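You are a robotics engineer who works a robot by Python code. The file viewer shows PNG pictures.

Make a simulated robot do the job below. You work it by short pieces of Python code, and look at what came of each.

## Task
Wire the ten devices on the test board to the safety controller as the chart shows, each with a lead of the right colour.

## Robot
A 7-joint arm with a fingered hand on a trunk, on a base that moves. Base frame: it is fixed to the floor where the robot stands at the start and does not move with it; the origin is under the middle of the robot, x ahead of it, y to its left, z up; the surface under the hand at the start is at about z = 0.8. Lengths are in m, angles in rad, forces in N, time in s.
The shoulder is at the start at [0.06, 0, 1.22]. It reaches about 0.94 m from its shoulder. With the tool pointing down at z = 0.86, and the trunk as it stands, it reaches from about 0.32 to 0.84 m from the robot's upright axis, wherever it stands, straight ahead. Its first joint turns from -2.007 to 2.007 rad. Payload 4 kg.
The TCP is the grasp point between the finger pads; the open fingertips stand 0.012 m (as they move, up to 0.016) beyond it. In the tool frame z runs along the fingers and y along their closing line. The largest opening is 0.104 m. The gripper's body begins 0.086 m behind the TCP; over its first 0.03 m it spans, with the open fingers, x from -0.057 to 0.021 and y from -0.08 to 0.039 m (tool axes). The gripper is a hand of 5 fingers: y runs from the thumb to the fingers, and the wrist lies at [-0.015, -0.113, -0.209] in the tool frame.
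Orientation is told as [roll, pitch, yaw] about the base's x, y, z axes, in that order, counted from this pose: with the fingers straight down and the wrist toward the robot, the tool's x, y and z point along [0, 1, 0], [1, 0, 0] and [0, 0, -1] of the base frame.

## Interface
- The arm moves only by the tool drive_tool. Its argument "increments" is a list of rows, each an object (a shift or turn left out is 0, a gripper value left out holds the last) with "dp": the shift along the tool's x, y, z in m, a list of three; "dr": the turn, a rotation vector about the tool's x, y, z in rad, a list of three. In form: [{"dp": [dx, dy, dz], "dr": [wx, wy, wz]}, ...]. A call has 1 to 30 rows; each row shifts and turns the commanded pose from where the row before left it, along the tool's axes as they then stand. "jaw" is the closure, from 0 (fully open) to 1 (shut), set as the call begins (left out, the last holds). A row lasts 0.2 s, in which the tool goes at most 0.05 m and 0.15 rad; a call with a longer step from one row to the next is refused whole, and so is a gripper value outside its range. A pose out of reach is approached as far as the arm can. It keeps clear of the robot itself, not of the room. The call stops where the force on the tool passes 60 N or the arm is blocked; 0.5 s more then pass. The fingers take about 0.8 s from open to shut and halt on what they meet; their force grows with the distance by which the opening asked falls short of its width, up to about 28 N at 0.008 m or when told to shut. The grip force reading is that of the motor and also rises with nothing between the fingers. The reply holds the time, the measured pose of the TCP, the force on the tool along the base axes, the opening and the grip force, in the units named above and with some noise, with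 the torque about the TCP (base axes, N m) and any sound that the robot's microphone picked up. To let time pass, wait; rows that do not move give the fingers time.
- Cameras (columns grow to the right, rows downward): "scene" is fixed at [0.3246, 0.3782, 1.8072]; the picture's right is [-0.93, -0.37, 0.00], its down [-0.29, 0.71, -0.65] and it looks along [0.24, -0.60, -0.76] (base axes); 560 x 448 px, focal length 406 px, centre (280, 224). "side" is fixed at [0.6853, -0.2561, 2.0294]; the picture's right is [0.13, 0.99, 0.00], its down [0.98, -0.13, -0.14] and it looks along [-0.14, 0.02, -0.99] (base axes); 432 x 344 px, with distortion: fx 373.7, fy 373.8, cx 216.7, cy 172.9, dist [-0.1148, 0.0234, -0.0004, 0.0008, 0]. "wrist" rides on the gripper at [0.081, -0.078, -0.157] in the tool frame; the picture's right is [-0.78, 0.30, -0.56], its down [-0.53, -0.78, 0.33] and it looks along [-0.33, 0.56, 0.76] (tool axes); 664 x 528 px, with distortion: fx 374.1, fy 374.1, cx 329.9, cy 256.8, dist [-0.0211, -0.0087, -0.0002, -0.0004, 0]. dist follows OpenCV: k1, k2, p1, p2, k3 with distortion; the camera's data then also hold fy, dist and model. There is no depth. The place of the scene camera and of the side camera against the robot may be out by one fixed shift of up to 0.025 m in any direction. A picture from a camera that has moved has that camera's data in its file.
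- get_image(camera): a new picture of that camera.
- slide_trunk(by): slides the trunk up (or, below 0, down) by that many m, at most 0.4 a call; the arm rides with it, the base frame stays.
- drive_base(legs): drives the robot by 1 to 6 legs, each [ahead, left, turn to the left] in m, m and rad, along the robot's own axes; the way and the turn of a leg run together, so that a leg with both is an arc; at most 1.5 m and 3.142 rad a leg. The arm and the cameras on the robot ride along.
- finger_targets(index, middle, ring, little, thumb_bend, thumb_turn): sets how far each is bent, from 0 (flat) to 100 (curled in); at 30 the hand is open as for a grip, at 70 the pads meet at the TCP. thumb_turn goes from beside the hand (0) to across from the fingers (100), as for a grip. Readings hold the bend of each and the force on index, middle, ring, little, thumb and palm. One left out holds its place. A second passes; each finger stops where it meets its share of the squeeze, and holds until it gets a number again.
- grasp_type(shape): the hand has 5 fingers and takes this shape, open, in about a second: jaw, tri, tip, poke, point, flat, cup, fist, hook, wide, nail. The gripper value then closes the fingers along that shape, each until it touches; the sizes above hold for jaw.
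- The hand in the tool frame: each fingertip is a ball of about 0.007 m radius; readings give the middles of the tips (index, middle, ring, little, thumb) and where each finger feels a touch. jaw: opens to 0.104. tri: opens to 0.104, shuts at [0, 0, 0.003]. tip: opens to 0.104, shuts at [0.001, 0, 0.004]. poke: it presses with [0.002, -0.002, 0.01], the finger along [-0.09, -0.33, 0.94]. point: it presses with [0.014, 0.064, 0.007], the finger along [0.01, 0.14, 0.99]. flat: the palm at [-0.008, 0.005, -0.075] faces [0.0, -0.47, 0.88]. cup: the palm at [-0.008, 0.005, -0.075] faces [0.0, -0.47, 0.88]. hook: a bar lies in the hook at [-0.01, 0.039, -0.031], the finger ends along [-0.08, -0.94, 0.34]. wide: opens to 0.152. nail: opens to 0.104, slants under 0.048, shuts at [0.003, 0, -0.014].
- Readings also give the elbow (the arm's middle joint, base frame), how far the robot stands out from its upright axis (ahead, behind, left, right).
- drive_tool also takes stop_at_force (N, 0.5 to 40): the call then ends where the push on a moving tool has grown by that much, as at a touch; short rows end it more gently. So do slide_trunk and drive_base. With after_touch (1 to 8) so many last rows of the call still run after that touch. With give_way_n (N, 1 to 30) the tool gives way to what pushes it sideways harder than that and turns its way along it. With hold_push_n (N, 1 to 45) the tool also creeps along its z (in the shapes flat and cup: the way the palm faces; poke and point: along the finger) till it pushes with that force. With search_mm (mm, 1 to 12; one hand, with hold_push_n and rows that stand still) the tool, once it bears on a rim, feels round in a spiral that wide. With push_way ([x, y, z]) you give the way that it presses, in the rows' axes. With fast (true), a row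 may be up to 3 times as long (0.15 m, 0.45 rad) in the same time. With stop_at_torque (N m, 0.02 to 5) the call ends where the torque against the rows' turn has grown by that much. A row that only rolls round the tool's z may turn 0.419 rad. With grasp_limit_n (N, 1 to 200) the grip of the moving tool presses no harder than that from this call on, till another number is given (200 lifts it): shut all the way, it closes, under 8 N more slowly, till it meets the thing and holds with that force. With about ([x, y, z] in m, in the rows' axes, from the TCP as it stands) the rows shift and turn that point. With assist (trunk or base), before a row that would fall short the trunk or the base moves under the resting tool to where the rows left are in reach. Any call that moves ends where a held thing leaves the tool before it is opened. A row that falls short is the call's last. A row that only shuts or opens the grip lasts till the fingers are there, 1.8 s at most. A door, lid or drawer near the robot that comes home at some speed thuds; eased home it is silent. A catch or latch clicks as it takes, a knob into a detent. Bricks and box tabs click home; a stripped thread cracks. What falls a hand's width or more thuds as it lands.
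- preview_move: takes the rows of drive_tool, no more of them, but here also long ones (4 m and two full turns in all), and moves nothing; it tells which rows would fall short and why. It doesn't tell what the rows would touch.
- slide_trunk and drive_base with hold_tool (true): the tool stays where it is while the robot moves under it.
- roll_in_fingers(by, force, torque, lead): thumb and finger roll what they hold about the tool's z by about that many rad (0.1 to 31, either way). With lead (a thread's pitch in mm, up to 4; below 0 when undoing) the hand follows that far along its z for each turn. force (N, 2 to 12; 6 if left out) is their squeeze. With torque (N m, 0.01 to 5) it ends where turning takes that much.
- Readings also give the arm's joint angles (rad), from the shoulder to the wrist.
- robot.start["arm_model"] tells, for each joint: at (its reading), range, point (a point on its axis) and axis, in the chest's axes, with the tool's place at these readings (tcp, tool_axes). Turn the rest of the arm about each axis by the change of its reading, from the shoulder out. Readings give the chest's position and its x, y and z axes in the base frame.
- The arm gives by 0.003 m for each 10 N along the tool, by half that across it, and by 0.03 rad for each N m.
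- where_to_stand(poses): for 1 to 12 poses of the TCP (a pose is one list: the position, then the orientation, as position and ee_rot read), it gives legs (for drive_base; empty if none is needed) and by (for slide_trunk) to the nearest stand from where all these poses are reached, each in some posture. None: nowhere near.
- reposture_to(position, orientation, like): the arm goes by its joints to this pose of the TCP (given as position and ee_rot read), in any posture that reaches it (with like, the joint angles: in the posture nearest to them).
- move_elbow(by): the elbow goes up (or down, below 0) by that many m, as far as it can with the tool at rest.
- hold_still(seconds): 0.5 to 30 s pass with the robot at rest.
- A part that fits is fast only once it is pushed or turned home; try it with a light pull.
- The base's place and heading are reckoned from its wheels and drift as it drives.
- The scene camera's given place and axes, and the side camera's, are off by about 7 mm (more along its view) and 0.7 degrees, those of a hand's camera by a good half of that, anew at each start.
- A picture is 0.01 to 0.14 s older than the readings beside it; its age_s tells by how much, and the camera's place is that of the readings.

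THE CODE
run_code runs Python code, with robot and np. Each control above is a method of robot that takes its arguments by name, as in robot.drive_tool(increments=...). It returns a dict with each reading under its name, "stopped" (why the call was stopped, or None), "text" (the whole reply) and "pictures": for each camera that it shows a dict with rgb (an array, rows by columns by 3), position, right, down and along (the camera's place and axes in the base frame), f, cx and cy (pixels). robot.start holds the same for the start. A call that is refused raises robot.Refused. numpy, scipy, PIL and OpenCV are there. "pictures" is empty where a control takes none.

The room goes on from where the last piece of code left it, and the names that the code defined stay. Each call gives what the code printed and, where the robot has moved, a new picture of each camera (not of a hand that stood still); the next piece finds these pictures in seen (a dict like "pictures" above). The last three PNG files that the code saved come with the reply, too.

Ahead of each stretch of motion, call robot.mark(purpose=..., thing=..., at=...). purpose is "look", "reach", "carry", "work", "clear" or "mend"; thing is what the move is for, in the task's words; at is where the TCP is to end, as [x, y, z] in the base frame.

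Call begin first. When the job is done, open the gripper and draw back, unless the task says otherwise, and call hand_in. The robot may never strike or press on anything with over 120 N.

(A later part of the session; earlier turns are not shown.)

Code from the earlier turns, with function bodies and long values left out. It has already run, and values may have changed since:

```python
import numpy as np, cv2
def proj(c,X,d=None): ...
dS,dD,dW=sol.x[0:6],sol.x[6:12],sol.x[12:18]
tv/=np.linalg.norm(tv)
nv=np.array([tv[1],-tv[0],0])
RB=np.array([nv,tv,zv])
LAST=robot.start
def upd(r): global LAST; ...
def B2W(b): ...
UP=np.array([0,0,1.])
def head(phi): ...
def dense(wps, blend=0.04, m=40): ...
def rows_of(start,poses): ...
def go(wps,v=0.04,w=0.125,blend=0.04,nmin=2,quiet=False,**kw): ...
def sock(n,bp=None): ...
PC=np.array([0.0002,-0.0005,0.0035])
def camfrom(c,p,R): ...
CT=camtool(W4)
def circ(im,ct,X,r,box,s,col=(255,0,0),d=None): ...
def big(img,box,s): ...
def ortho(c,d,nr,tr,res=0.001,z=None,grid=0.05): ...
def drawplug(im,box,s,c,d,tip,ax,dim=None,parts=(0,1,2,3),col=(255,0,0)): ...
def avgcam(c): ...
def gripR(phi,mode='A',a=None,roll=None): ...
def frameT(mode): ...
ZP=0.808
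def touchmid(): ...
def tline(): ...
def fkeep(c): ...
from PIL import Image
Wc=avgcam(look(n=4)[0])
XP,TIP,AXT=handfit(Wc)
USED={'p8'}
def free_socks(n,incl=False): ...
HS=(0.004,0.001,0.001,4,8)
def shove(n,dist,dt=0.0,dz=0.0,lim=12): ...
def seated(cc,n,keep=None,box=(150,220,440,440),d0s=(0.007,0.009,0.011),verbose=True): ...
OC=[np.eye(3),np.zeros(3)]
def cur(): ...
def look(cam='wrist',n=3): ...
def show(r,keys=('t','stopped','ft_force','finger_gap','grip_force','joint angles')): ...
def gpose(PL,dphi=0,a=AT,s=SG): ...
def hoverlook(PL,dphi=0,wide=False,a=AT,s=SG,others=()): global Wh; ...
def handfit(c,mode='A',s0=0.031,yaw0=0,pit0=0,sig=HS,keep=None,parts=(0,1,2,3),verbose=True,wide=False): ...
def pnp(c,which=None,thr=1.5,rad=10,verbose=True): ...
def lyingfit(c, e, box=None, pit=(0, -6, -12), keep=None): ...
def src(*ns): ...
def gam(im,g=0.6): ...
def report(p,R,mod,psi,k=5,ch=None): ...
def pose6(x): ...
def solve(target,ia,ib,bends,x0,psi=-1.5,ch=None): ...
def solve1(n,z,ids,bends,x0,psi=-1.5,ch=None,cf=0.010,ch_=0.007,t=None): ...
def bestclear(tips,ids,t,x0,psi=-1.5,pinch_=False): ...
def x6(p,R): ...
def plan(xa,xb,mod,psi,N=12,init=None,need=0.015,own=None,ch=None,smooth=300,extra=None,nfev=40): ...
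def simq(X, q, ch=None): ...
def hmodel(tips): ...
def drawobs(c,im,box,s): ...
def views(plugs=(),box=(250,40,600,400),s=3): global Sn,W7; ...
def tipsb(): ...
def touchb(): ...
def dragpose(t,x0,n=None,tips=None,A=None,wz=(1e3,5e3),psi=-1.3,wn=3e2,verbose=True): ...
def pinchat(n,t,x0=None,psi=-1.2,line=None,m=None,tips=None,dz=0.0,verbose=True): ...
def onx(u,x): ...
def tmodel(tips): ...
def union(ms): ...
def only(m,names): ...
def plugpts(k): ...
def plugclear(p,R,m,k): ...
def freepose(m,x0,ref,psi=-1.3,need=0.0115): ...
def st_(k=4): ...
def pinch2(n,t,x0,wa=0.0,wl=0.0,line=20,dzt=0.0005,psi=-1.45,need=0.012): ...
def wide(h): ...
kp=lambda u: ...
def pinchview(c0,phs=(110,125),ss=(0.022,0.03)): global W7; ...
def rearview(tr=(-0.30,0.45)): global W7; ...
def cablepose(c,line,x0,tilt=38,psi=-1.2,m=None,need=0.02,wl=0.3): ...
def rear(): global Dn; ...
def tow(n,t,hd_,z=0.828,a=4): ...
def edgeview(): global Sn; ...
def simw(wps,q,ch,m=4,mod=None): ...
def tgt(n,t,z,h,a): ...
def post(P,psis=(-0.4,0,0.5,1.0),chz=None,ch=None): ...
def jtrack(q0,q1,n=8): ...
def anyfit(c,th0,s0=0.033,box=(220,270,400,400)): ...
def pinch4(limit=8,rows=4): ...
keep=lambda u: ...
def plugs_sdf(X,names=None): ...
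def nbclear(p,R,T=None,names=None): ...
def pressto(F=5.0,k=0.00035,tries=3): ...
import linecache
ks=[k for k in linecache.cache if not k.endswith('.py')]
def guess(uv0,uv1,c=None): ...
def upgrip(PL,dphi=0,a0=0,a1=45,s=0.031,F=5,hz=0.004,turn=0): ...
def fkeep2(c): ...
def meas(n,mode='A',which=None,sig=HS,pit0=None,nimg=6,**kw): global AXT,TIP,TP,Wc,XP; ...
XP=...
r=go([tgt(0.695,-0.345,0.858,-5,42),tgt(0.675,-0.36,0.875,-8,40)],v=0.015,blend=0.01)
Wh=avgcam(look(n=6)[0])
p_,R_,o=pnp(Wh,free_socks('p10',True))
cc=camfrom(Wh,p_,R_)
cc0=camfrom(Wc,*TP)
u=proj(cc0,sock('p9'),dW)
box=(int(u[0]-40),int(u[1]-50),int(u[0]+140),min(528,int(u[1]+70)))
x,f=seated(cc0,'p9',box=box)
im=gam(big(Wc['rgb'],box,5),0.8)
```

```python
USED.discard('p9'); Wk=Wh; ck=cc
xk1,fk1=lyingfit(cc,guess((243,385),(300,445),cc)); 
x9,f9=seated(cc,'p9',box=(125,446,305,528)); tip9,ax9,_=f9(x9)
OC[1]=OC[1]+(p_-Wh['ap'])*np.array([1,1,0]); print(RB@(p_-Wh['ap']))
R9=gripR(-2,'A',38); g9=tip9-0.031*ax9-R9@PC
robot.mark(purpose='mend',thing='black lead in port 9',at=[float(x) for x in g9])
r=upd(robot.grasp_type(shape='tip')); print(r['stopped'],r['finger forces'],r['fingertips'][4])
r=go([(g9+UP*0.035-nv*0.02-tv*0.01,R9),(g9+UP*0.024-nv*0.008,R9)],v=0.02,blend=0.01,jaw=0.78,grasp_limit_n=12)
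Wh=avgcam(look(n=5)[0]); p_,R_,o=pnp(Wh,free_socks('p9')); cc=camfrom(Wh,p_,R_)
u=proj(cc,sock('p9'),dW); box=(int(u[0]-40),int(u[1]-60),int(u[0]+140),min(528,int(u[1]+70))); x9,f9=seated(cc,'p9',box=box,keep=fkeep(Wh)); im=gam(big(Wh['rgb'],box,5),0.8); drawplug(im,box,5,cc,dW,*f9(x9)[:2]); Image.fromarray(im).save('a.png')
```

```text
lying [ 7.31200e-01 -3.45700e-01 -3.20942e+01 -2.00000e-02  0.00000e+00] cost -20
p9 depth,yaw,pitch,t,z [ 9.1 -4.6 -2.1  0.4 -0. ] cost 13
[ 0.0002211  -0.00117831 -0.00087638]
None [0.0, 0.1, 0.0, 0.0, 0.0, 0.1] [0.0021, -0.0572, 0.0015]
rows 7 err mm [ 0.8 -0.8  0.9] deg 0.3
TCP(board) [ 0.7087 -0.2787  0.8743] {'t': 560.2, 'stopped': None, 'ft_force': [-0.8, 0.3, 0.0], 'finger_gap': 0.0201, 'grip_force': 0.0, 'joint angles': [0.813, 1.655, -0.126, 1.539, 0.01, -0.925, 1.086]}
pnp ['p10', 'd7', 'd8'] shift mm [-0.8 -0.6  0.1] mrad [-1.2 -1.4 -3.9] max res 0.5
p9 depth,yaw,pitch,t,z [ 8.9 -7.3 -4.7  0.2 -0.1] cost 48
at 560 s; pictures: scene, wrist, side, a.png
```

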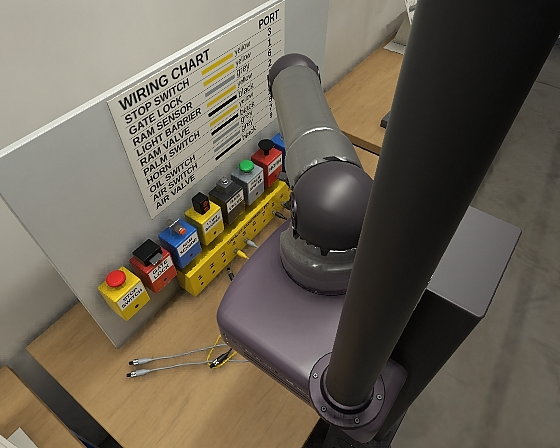

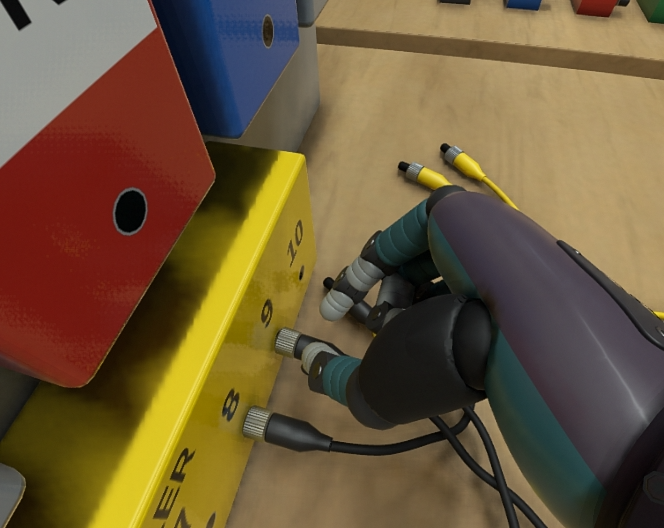

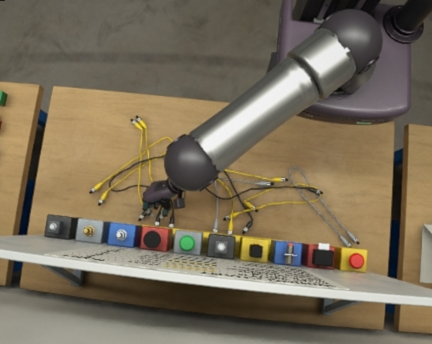

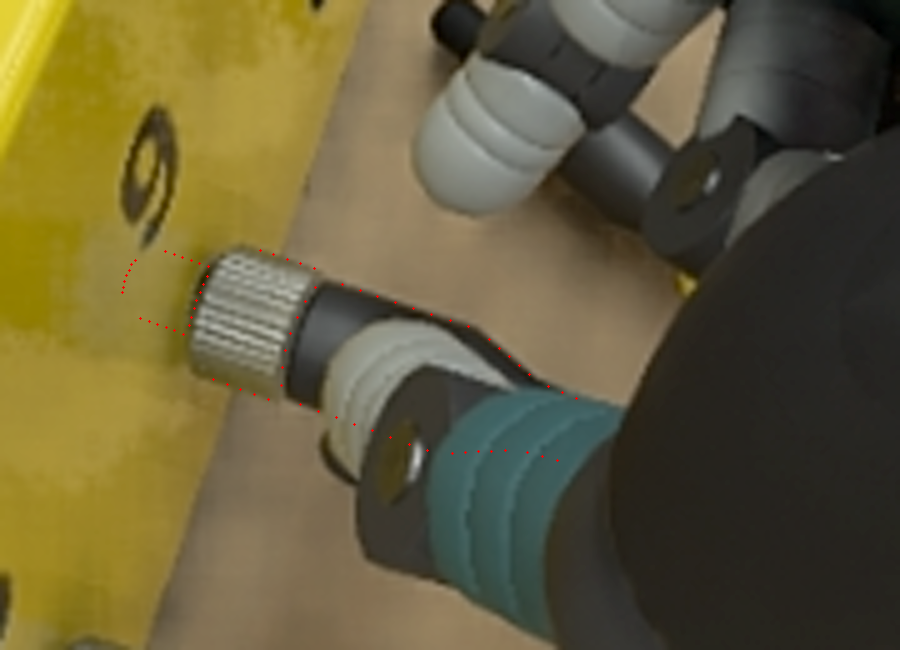

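```python
p,R=cur(); sh=(tip9-0.031*ax9-UP*0.001)-(p_+R_@PC); print((RB@sh*1e3).round(1))
r=go([(p+sh+UP*0.008,R),(p+sh,R)],v=0.008,blend=0.004,stop_at_force=5); print(touchb())
if not r['stopped']:
    r=upd(robot.drive_tool(increments=[dict(dp=[0,0,0])]*2,jaw=1.0,grasp_limit_n=12)); show(r); tline(); print(r['finger forces'])
    c=look(n=3)[0]; Image.fromarray(big(c['rgb'],(220,270,380,380),5)).save('b.png')
    if r['grip_force']>9 and touchmid() is not None: print(shove('p9',0.0085,dt=-0.002,dz=-0.0003,lim=14))
```

```text
[  7.3   1.2 -26.3]
rows 6 err mm [-1.2  0.1 -1.9] deg 0.16
TCP(board) [ 0.7149 -0.2773  0.8461] {'t': 562.0, 'stopped': None, 'ft_force': [-0.1, 0.3, -1.1], 'finger_gap': 0.0226, 'grip_force': 0.1, 'joint angles': [0.806, 1.731, -0.113, 1.443, 0.035, -0.904, 1.07]}
[]
TCP(board) [ 0.7147 -0.2779  0.8461] {'t': 563.5, 'stopped': None, 'ft_force': [-0.4, -1.4, 0.0], 'finger_gap': 0.0101, 'grip_force': 12.5, 'joint angles': [0.806, 1.731, -0.113, 1.443, 0.035, -0.904, 1.07]}
   idx [  3.1 -11.7  -2.3] thb [ 2.4 12.1 -2.2] touch [ 2.5 -7.9 -2.8] [ 0.9  6.8 -2. ]
[11.5, 0.0, 0.0, 0.1, 10.1, 0.1]
adv [ 3.4 -0.9  1.1] F [-9.   0.3  1. ] grip 14.0 None HEARD None
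   idx [  3.1 -11.7  -2.3] thb [ 0.4 11.4 -1.9] touch [ 2.2 -7.9 -3.8] [ 0.3  7.2 -1.8]
False
at 565 s; pictures: scene, wrist, side, b.png, a.png
```

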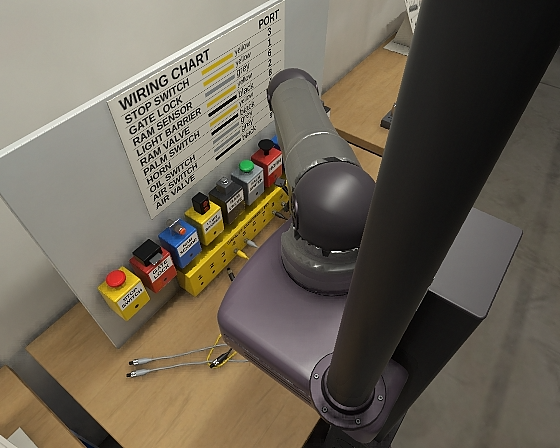

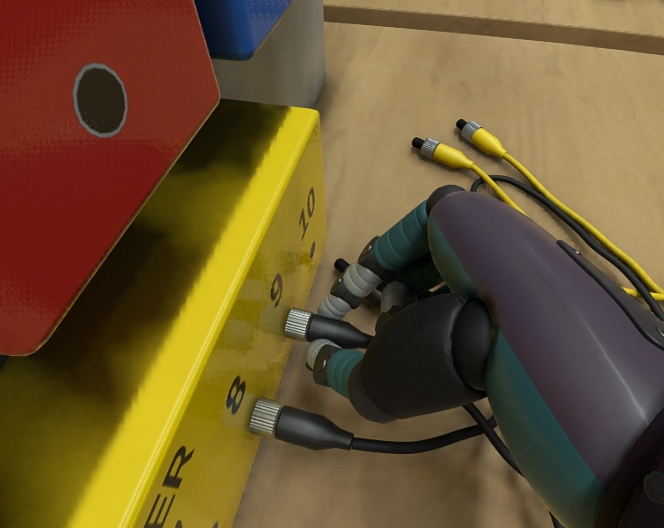

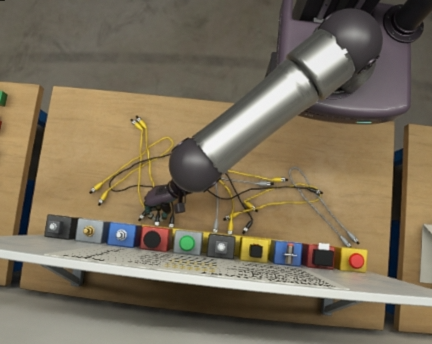

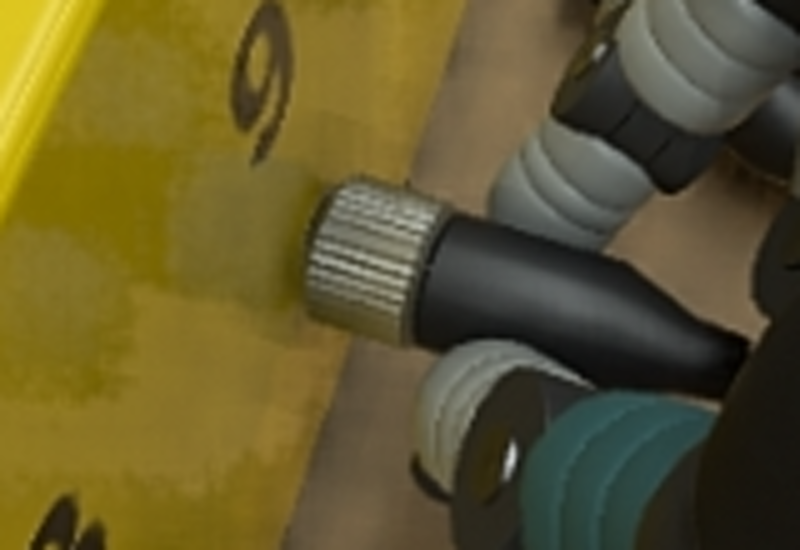

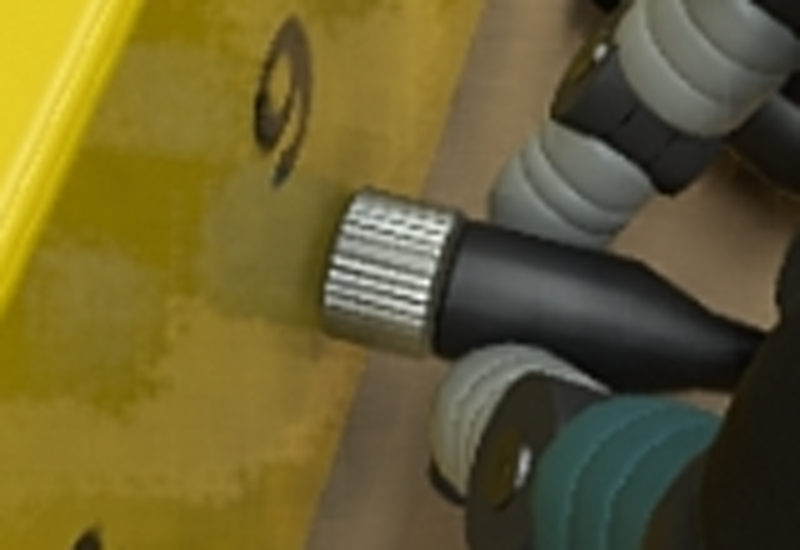

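```python
p,R=cur()
r=upd(robot.drive_tool(increments=[dict(dp=list(R.T@B2W(v))) for v in ([0.0016,-0.0002,-0.0003],[0.0016,0,-0.0002])],jaw=1.0,grasp_limit_n=15,stop_at_force=8)); show(r); tline(); print(r.get('heard'),(RB@np.array(r['ft_force'])).round(1))
c=avgcam(look(n=5)[0]); p_,R_,o=pnp(c,free_socks('p9')); cc=camfrom(c,p_,R_); x9,f9=seated(cc,'p9',keep=fkeep2(c)); box=(220,270,380,380); im=big(c['rgb'],box,5); drawplug(im,box,5,cc,dW,*f9(x9)[:2]); Image.fromarray(im).save('a.png')
u=proj(cc,sock('p8'),dW); x8,f8=seated(cc,'p8',box=(int(u[0]-40),int(u[1]-50),int(u[0]+140),min(528,int(u[1]+70))))
```

```text
TCP(board) [ 0.7181 -0.279   0.847 ] {'t': 565.6, 'stopped': None, 'ft_force': [-13.3, 2.4, 1.2], 'finger_gap': 0.0106, 'grip_force': 15.2, 'joint angles': [0.801, 1.731, -0.112, 1.428, 0.052, -0.88, 1.061]}
   idx [  5.3 -12.   -0.8] thb [ 0.4 11.4 -1.9] touch [ 5.3 -7.5 -1.5] [ 1.1  7.3 -2.4]
None [-13.5  -0.9   1.2]
pnp ['p10', 'd7'] shift mm [-0.4 -0.7 -0.1] mrad [-0.5 -0.2 -0.1] max res 0.1
p9 depth,yaw,pitch,t,z [11.3  1.2 -1.5  0.4 -0.3] cost 54
p8 depth,yaw,pitch,t,z [10.4 -0.1  0.6  0.2 -0. ] cost 3
at 566 s; pictures: scene, wrist, side, a.png
```

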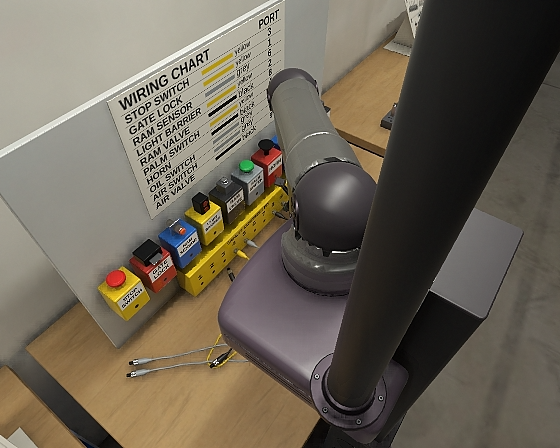

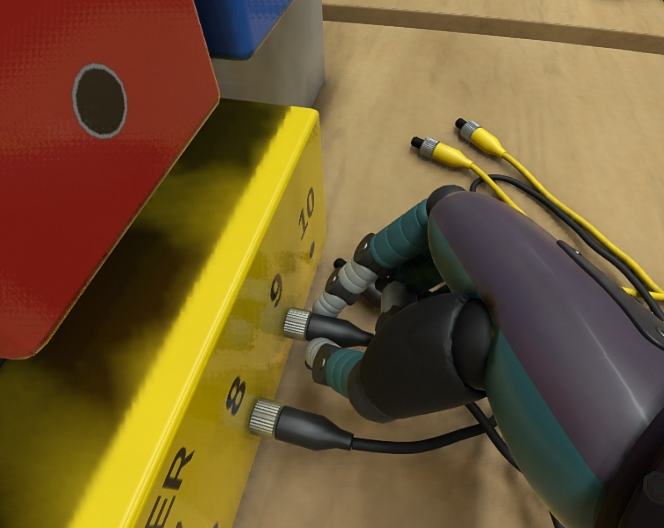

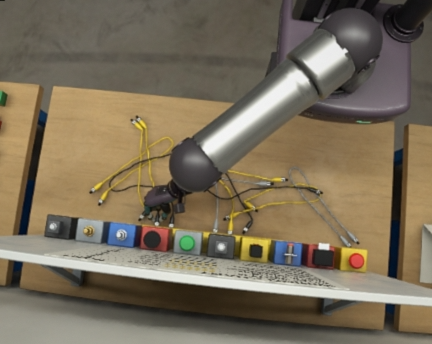

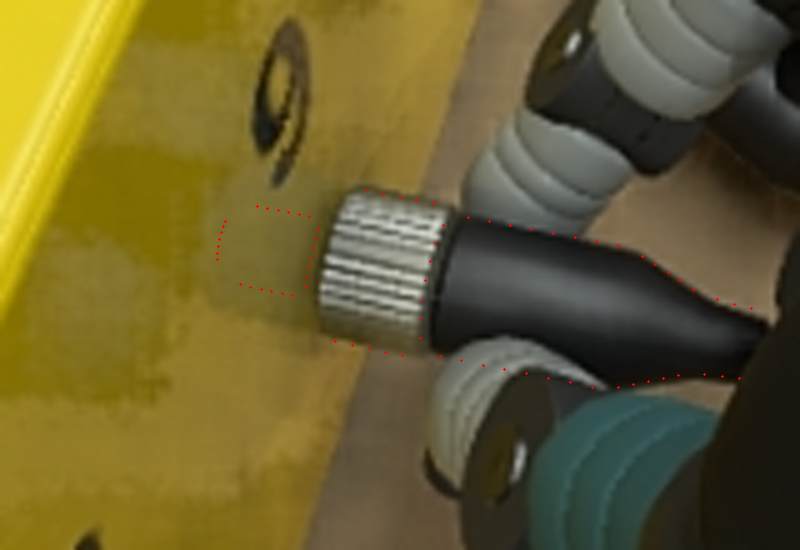

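```python
p,R=cur()
r=upd(robot.drive_tool(increments=[dict(dp=list(R.T@B2W(v))) for v in ([-0.004,0,0],[-0.004,0,0],[-0.002,0,0])])); show(r); tline(); print(r.get('heard'),(RB@np.array(r['ft_force'])).round(1))
def seat9(k='p9'):
    c=avgcam(look(n=6)[0]); p_,R_,o=pnp(c,free_socks(k)); cc=camfrom(c,p_,R_); x,f=seated(cc,k,keep=fkeep2(c)); box=(220,270,380,380); im=big(c['rgb'],box,5); drawplug(im,box,5,cc,dW,*f(x)[:2]); Image.fromarray(im).save('a.png'); return x
x9=seat9()
```

```text
TCP(board) [ 0.717  -0.2798  0.8451] {'t': 566.7, 'stopped': None, 'ft_force': [-3.0, 1.1, -0.4], 'finger_gap': 0.0104, 'grip_force': 15.3, 'joint angles': [0.799, 1.742, -0.124, 1.424, 0.038, -0.892, 1.082]}
   idx [  5.5 -10.2  -1.5] thb [ 2.7 12.8 -1. ] touch [ 6.  -6.8 -0.9] [ 2.8  6.5 -0.4]
None [-3.2  0.3 -0.4]
pnp ['p10', 'd7'] shift mm [-0.7 -0.4  0.5] mrad [-1.1  0.7 -0.6] max res 0.2
p9 depth,yaw,pitch,t,z [13.   1.9  8.8  0.3 -0.2] cost 53
at 567 s; pictures: scene, wrist, side, a.png
```

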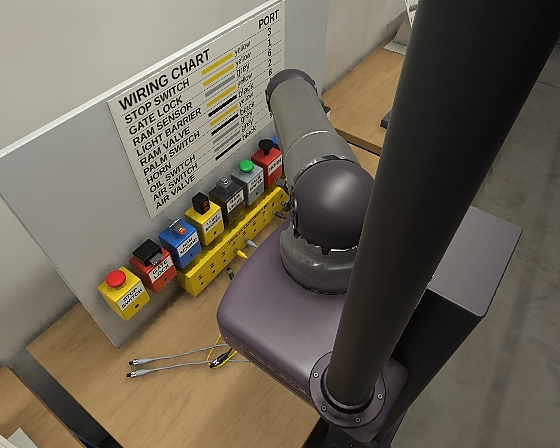

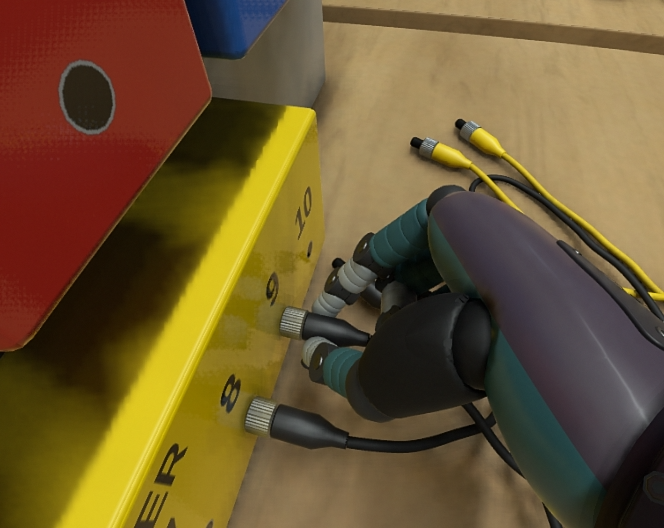

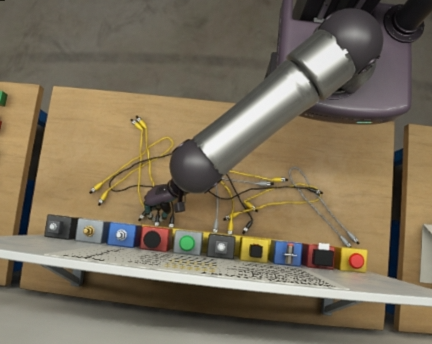

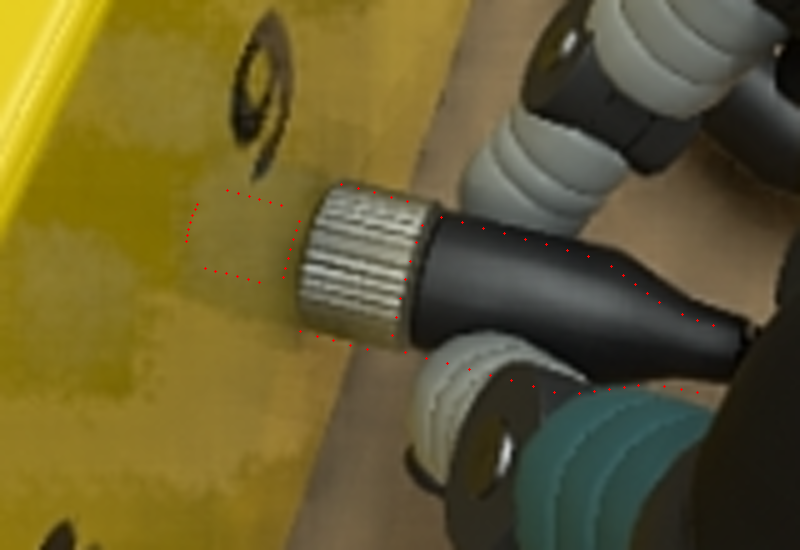

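```python
p,R=cur()
r=upd(robot.drive_tool(increments=[dict(dp=list(R.T@B2W(v))) for v in ([-0.0025,0,0],[-0.0025,0,0])])); show(r); tline(); print(r.get('heard'),(RB@np.array(r['ft_force'])).round(1))
x9=seat9()
```

```text
TCP(board) [ 0.7163 -0.279   0.8452] {'t': 567.4, 'stopped': None, 'ft_force': [2.5, -0.3, -0.2], 'finger_gap': 0.0101, 'grip_force': 15.1, 'joint angles': [0.803, 1.744, -0.126, 1.428, 0.03, -0.902, 1.086]}
   idx [  6.9 -11.6  -0.5] thb [ 3.9 11.5 -1.5] touch [ 5.7 -7.5 -2. ] [ 4.8  7.2 -1.4]
None [ 2.5  0.3 -0.2]
pnp ['p10', 'd7'] shift mm [-0.7 -0.1  0.8] mrad [-1.5  1.2 -0.9] max res 0.2
p9 depth,yaw,pitch,t,z [10.7 -0.3 -1.1  0.4 -0.2] cost 51
at 567 s; pictures: scene, wrist, side, a.png
```

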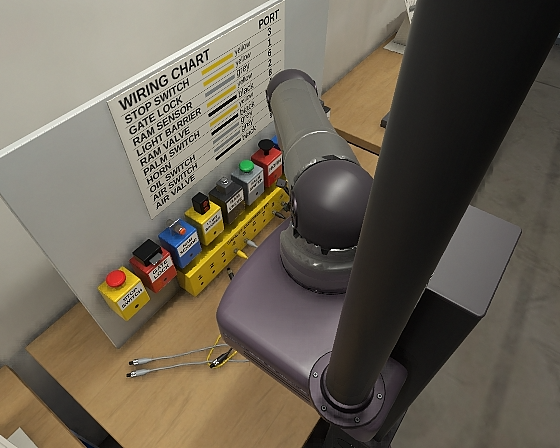

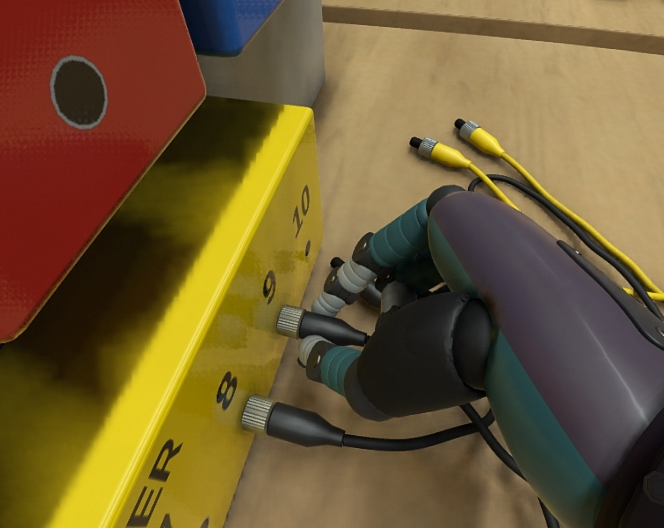

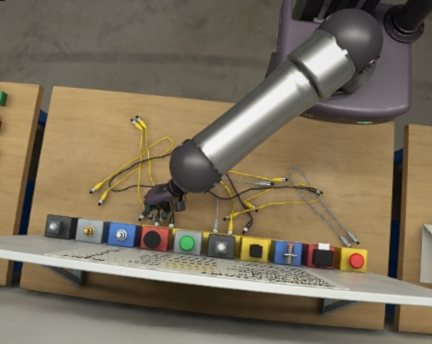

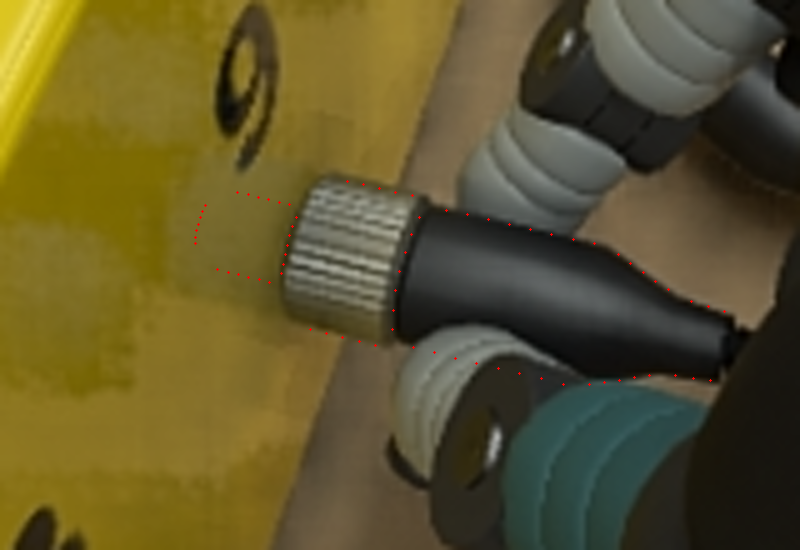

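```python
USED.add('p9'); PL=xk1[:3].copy()
p,R=cur(); robot.mark(purpose='clear',thing='black lead in port 9',at=[float(x) for x in p+UP*0.026-nv*0.012])
r=upd(robot.drive_tool(increments=[dict(dp=list(R.T@(nv*0.002)))],jaw=0.78))
g,Rg=gpose(PL,22,42,0.031)
robot.mark(purpose='mend',thing='black lead to port 10',at=[float(x) for x in g])
WK=[(p+UP*0.026-nv*0.012,R),tgt(0.695,-0.325,0.868,-8,41),(g+UP*0.024-nv*0.004-tv*0.004,Rg)]
print([nbclear(*w,names=['p9','p8'])[0] for w in dense([cur()]+WK,0.012,m=4)])
r=go(WK,v=0.015,blend=0.012)
PL=hoverlook(PL,22,a=42)
cc=camfrom(Wh,*pnp(Wh,free_socks('p10',True))[:2]); u=proj(cc,sock('p9'),dW); x9,f9=seated(cc,'p9',box=(int(u[0]-40),int(u[1]-50),int(u[0]+140),min(528,int(u[1]+70))))
```

```text
[np.float64(1.8), np.float64(2.1), np.float64(3.1), np.float64(4.7), np.float64(6.4), np.float64(10.0), np.float64(13.4), np.float64(13.4), np.float64(12.4), np.float64(11.7), np.float64(12.4), np.float64(14.4), np.float64(17.4), np.float64(20.2), np.float64(21.8), np.float64(22.1), np.float64(20.4), np.float64(16.5), np.float64(13.3), np.float64(11.5), np.float64(9.7)]
rows 9 err mm [ 0.1 -1.4 -3.1] deg 0.3
TCP(board) [ 0.6985 -0.3347  0.8314] {'t': 570.5, 'stopped': None, 'ft_force': [0.3, -0.4, -0.2], 'finger_gap': 0.0211, 'grip_force': 0.0, 'joint angles': [0.901, 1.81, -0.119, 1.278, 0.058, -0.859, 1.136]}
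plug [  0.7319  -0.3453 -31.3764] score 0.74 shift [0.8 0.4 0.7]
pnp ['p10'] shift mm [-0.6 -0.5 -0. ] mrad [ 0.  -0.  -0.1] max res 0.0
p9 depth,yaw,pitch,t,z [10.7 -1.2 -0.5  0.  -0. ] cost -4
at 570 s; pictures: scene, wrist, side, a.png
```

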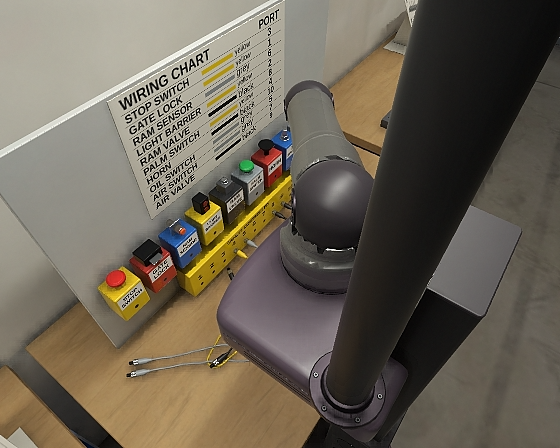

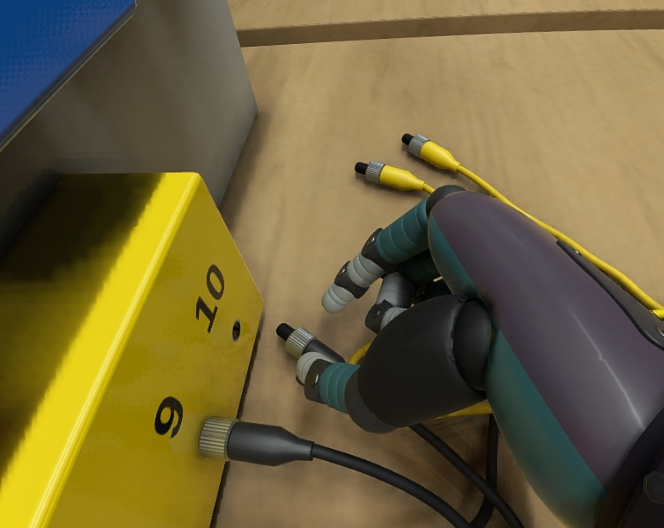

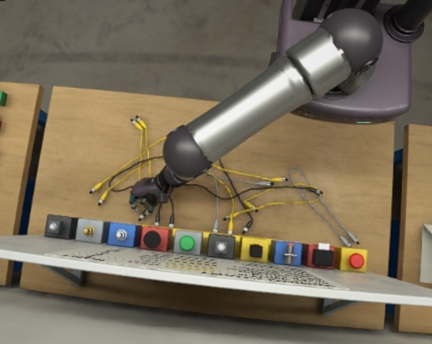

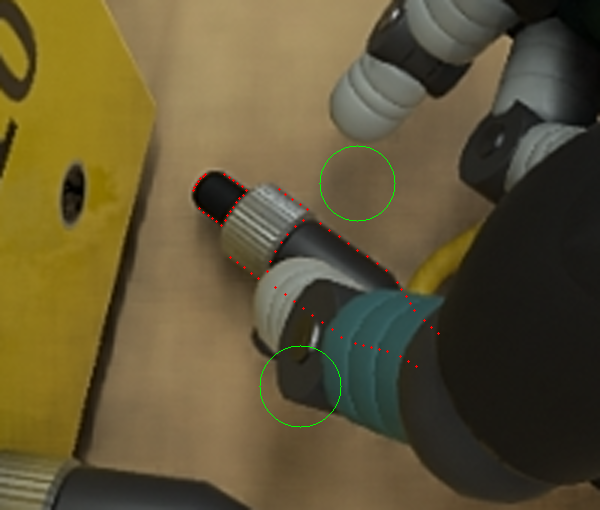

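```python
def inhand(pit0=-7):
    global Wc,XP,TIP,AXT
    Wc=avgcam(look(n=4)[0]); XP,TIP,AXT=handfit(Wc,'A',s0=0.031,pit0=pit0,sig=HS,keep=fkeep2(Wc))
    ft=np.array(LAST['fingertips'])@np.array(frameT('A')).T; m=(ft[0]+ft[4])/2
    print('   delta by picture %.1f'%((-(XP[1]-m[1])*0.8+(XP[2]-m[2])*0.57)/0.57*1e3),'tips apart %.1f'%(np.linalg.norm(ft[0]-ft[4])*1e3),'grip',LAST['grip_force'])
    box=(220,270,380,380); im=big(Wc['rgb'],box,5); drawplug(im,box,5,CT,dW,TIP,AXT); Image.fromarray(im).save('a.png')
g,R=gpose(PL,20,40,0.032); off=cur()[0]-Wh['ap']; print(off,nbclear(g,R))
r=go([(g+off+UP*0.012,R),(g+off+UP*0.003,R)],v=0.007,w=0.1,blend=0.004,quiet=True,stop_at_force=4); print(r['stopped'],r['ft_force'],touchb(),tipsb()[[0,4],2])
if not r['stopped']:
    z=tipsb()[[0,4],2].mean(); dz=z-0.8095+0.0065
    r=upd(robot.drive_tool(increments=[dict(dp=list(R.T@(-UP*dz/3)))]*3)); print(dz,r['ft_force'],touchb(),tipsb()[[0,4],2])
    if r['ft_force'][2]<6.5: r=upd(robot.drive_tool(increments=[dict(dp=list(R.T@(-UP*min(0.003,(9-r['ft_force'][2])*0.0005))))])); print(r['ft_force'],touchb(),tipsb()[[0,4],2])
    r=upd(robot.drive_tool(increments=[dict(dp=[0,0,0])]*3,jaw=1.0,grasp_limit_n=14)); show(r); print(r['finger forces'],tipsb()[[0,4],2]); tline(); inhand()
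```

```text
[-8.57968007e-04  4.66450833e-05 -1.30404308e-03] (np.float64(-0.6), np.str_('thumbp'))
None [-0.3, 0.1, -0.5] [] [0.8085 0.8108]
0.006649999999999983 [-0.2, 0.2, 9.3] [[0.7011, -0.3496, 0.7991], None, None, None, [0.7108, -0.3101, 0.7996]] [0.8078 0.8094]
TCP(board) [ 0.7022 -0.3309  0.8109] {'t': 575.1, 'stopped': None, 'ft_force': [-1.6, -3.3, 7.2], 'finger_gap': 0.0103, 'grip_force': 14.2, 'joint angles': [0.876, 1.869, -0.11, 1.197, 0.14, -0.824, 1.084]}
[17.1, 0.0, 0.0, 0.0, 13.1, 0.1] [0.8089 0.8104]
   idx [  2.3 -10.3  -2.2] thb [ 1.8  9.5 -0.8] touch [ 3.3 -8.7 -4.9] [ 2.   8.7 -2.2]
hand: s,L,U,yaw,pitch [29.4  0.4 -5.9 -6.5 -6.6] spread [0.  0.  0.1 0.  0. ] 8 prior LU [ 0.  -5.5] yaw 0.2 delta -5.2 cost 36
   delta by picture -5.5 tips apart 19.9 grip 14.2
at 575 s; pictures: scene, wrist, side, a.png
```

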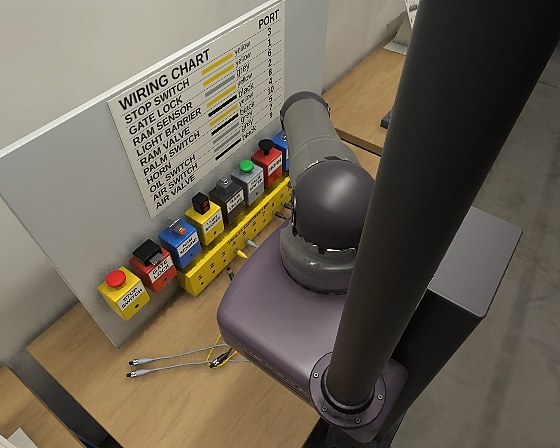

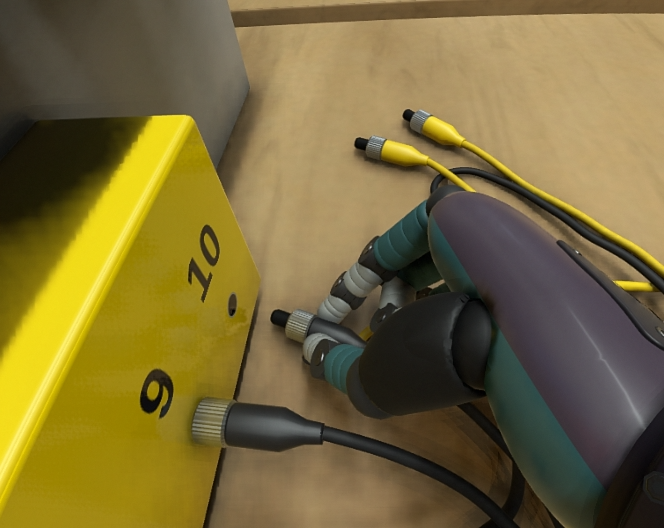

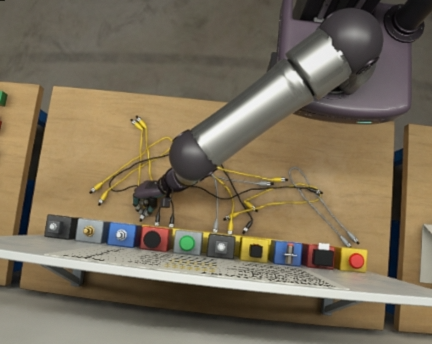

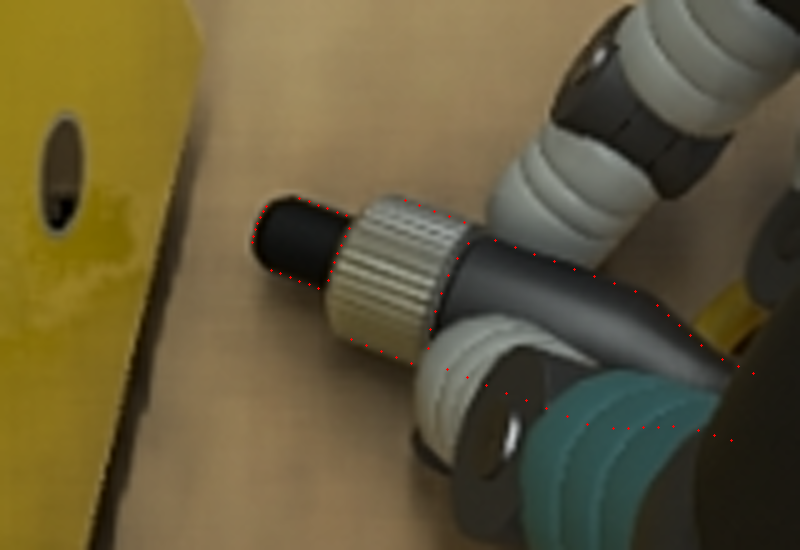

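```python
R=cur()[1]
r=upd(robot.drive_tool(increments=[dict(dp=list(R.T@(UP*0.002-nv*0.002)))],jaw=0.83)); print(r['ft_force'],r['finger forces'],r['finger_gap'],tipsb()[[0,4],2]); inhand(); Image.fromarray(big(Wc['rgb'],(220,270,380,380),5)).save('b.png')
r=upd(robot.drive_tool(increments=[dict(dp=[0,0,0])]*2,jaw=1.0,grasp_limit_n=6)); show(r); print(r['finger forces'],tipsb()[[0,4],2]); tline(); inhand()
```

```text
[1.5, -0.7, 4.4] [3.4, 0.0, 0.0, 0.0, 0.5, 0.0] 0.0147 [0.8093 0.8104]
hand: s,L,U,yaw,pitch [ 31.    0.3 -15.8  -7.4  -5.1] spread [0. 0. 0. 0. 0.] 1 prior LU [  0.3 -15.7] yaw -3.8 delta -18.2 cost 45
   delta by picture -13.0 tips apart 25.6 grip 0.0
TCP(board) [ 0.6997 -0.329   0.8118] {'t': 581.3, 'stopped': None, 'ft_force': [0.7, 0.1, 3.3], 'finger_gap': 0.0121, 'grip_force': 6.5, 'joint angles': [0.878, 1.864, -0.11, 1.211, 0.133, -0.827, 1.087]}
[6.7, 0.0, 0.0, 0.1, 6.0, 0.1] [0.8102 0.8109]
   idx [  2.4 -11.3  -1.8] thb [ 1.4 11.9 -1.2] touch [ 3.1 -8.2 -6. ] [ 1.4 10.4 -3.8]
hand: s,L,U,yaw,pitch [ 30.9   0.7  -4.6 -11.1  -7.7] spread [0.  0.  0.1 0.  0. ] 7 prior LU [ 1.1 -8.3] yaw 1.8 delta -8.8 cost 32
   delta by picture -3.7 tips apart 23.2 grip 6.5
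at 581 s; pictures: scene, wrist, side, b.png, a.png
```

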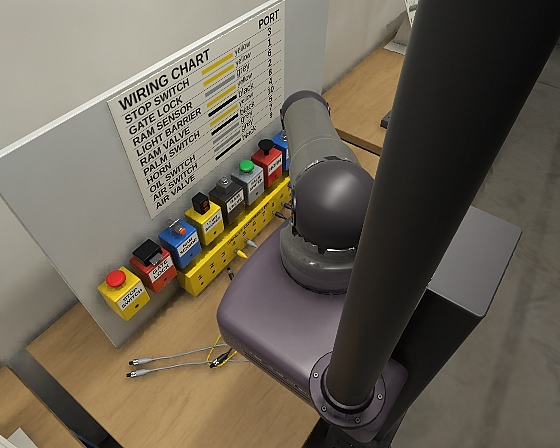

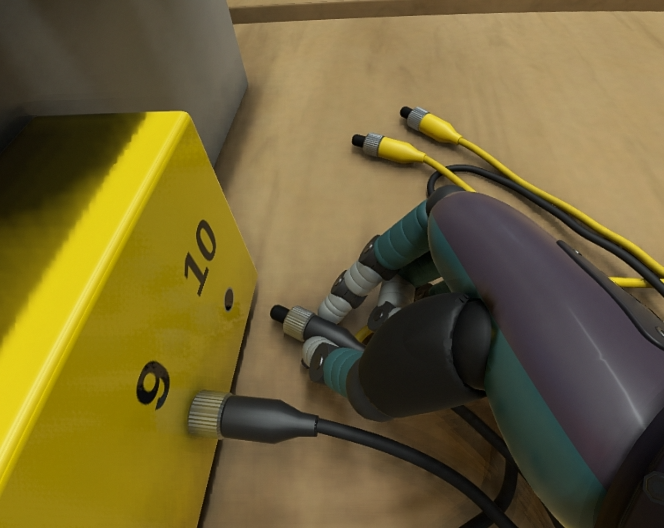

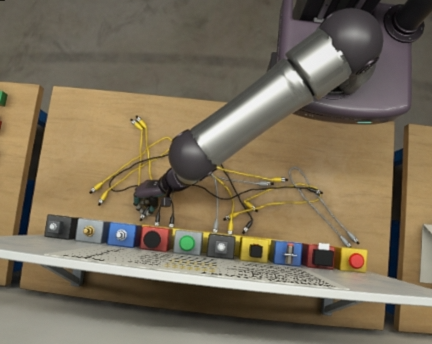

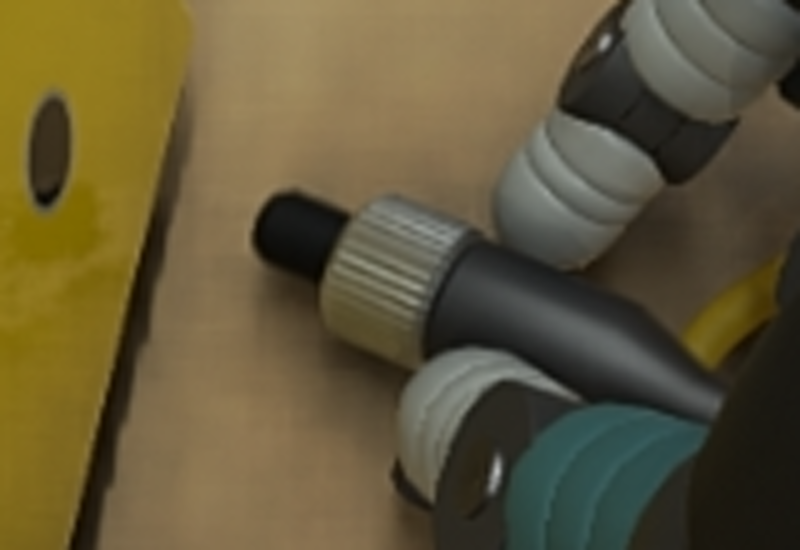

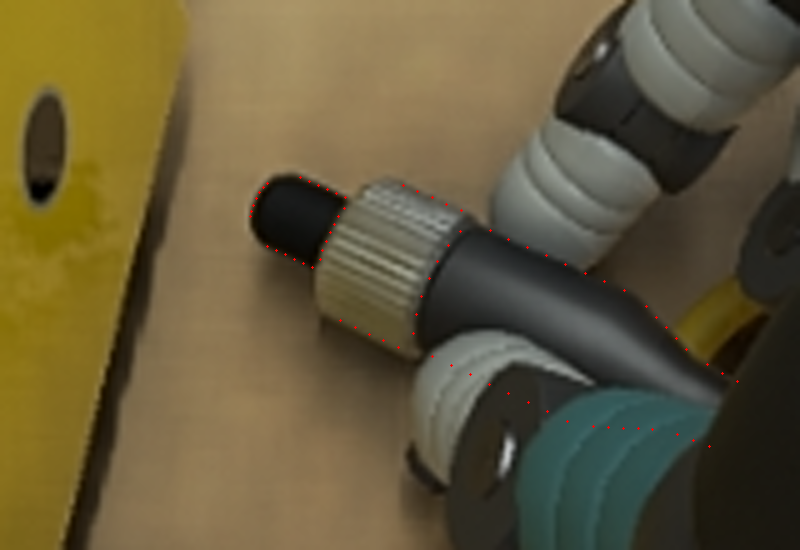

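```python
robot.mark(purpose='mend',thing='black lead to port 10',at=[float(x) for x in tgt(0.568,-0.275,0.808,-35,30)[0]])
WK=[tgt(0.695,-0.335,0.826,-11,40),tgt(0.64,-0.33,0.836,-18,38),tgt(0.575,-0.28,0.83,-28,34),tgt(0.566,-0.273,0.8115,-30,32)]
r=go(WK,v=0.02,blend=0.012,grasp_limit_n=5); tline()
if not r['stopped']:
    p,R=cur(); r=upd(robot.drive_tool(increments=rows_of((p,R),[(p,R),(p+UP*0.006,R),(p+UP*0.022,R),(p+UP*0.036,R)]),jaw=0.78)); show(r)
    if not r['stopped']:
        r=upd(robot.grasp_type(shape='nail')); r=upd(robot.drive_tool(increments=[dict(dp=[0,0,0])],jaw=0.74)); print(r['fingertips'],r['finger_gap'])
Wh=avgcam(look(n=4)[0])
```

```text
rows 11 err mm [-0.3  0.4 -2.6] deg 0.26
TCP(board) [ 0.5636 -0.272   0.8118] {'t': 583.9, 'stopped': None, 'ft_force': [0.2, -1.0, 1.3], 'finger_gap': 0.0106, 'grip_force': 3.0, 'joint angles': [0.913, 1.829, -0.082, 1.546, 0.424, -0.988, 1.047]}
   idx [  3.4 -11.5  -2.5] thb [ 2.3 12.1 -2.8] touch [ 2.3 -8.6 -5.3] [ 2.7  8.  -1.4]
TCP(board) [ 0.5634 -0.2716  0.849 ] {'t': 585.9, 'stopped': None, 'ft_force': [1.1, -0.6, 0.9], 'finger_gap': 0.0246, 'grip_force': 0.0, 'joint angles': [0.911, 1.726, -0.084, 1.672, 0.41, -1.007, 1.059]}
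[[0.0019, 0.0203, -0.0143], [-0.0096, -0.0041, -0.0469], [-0.0245, -0.007, -0.0546], [-0.0362, -0.0079, -0.0614], [0.0019, -0.0224, -0.0147]] 0.0271
at 589 s; pictures: scene, wrist, side
```

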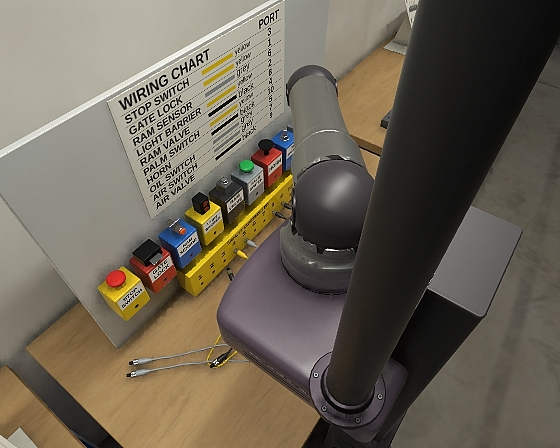

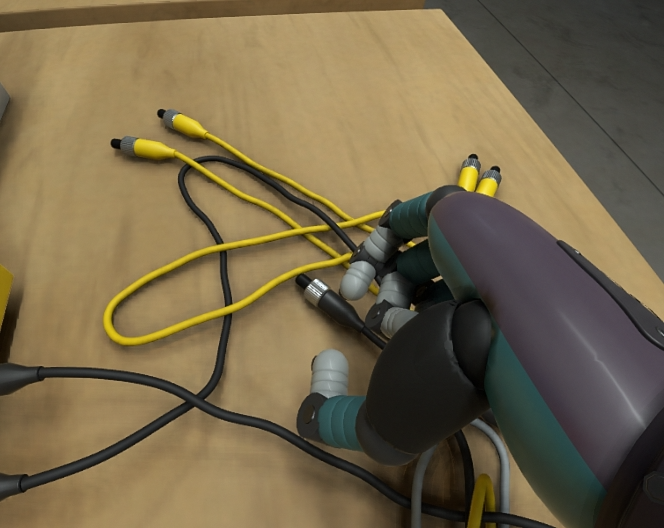

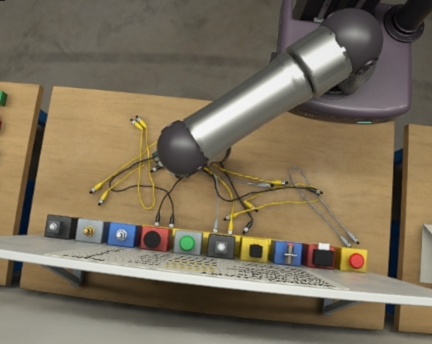

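```python
PCN=np.array([0.002,-0.001,-0.0145])
def gposeN(PL,dphi=0,a=28,s=0.032,roll=0):
    R=gripR(PL[2]+dphi,'A',a,roll); return B2W([PL[0],PL[1],ZP])-s*head(PL[2])-R@PCN,R
xl,fl=lyingfit(Wh,guess((299,277),(362,328))); PL=xl[:3].copy()
box=(240,210,440,400); im=gam(big(Wh['rgb'],box,4),0.8); drawplug(im,box,4,Wh,dW,*fl(xl)[:2])
g,R=gposeN(PL)
for k in (0,4): circ(im,Wh,g+R@Wh['tips'][k],0.0075,box,4,(0,255,0),dW)
circ(im,Wh,g+R@np.array([0.002,-0.046,-0.02]),0.009,box,4,(0,255,255),dW); circ(im,Wh,g+R@np.array([0.003,0.034,-0.024]),0.008,box,4,(0,255,255),dW)
Image.fromarray(im).save('a.png'); Image.fromarray(ortho(Wh,dW,(0.48,0.68),(-0.40,-0.18),0.0003,z=0.803)).save('b.png')
```

```text
lying [ 5.68800e-01 -3.29200e-01 -5.19568e+01  2.63520e+00 -8.00000e-04] cost -3
at 589 s; pictures: a.png, b.png
```

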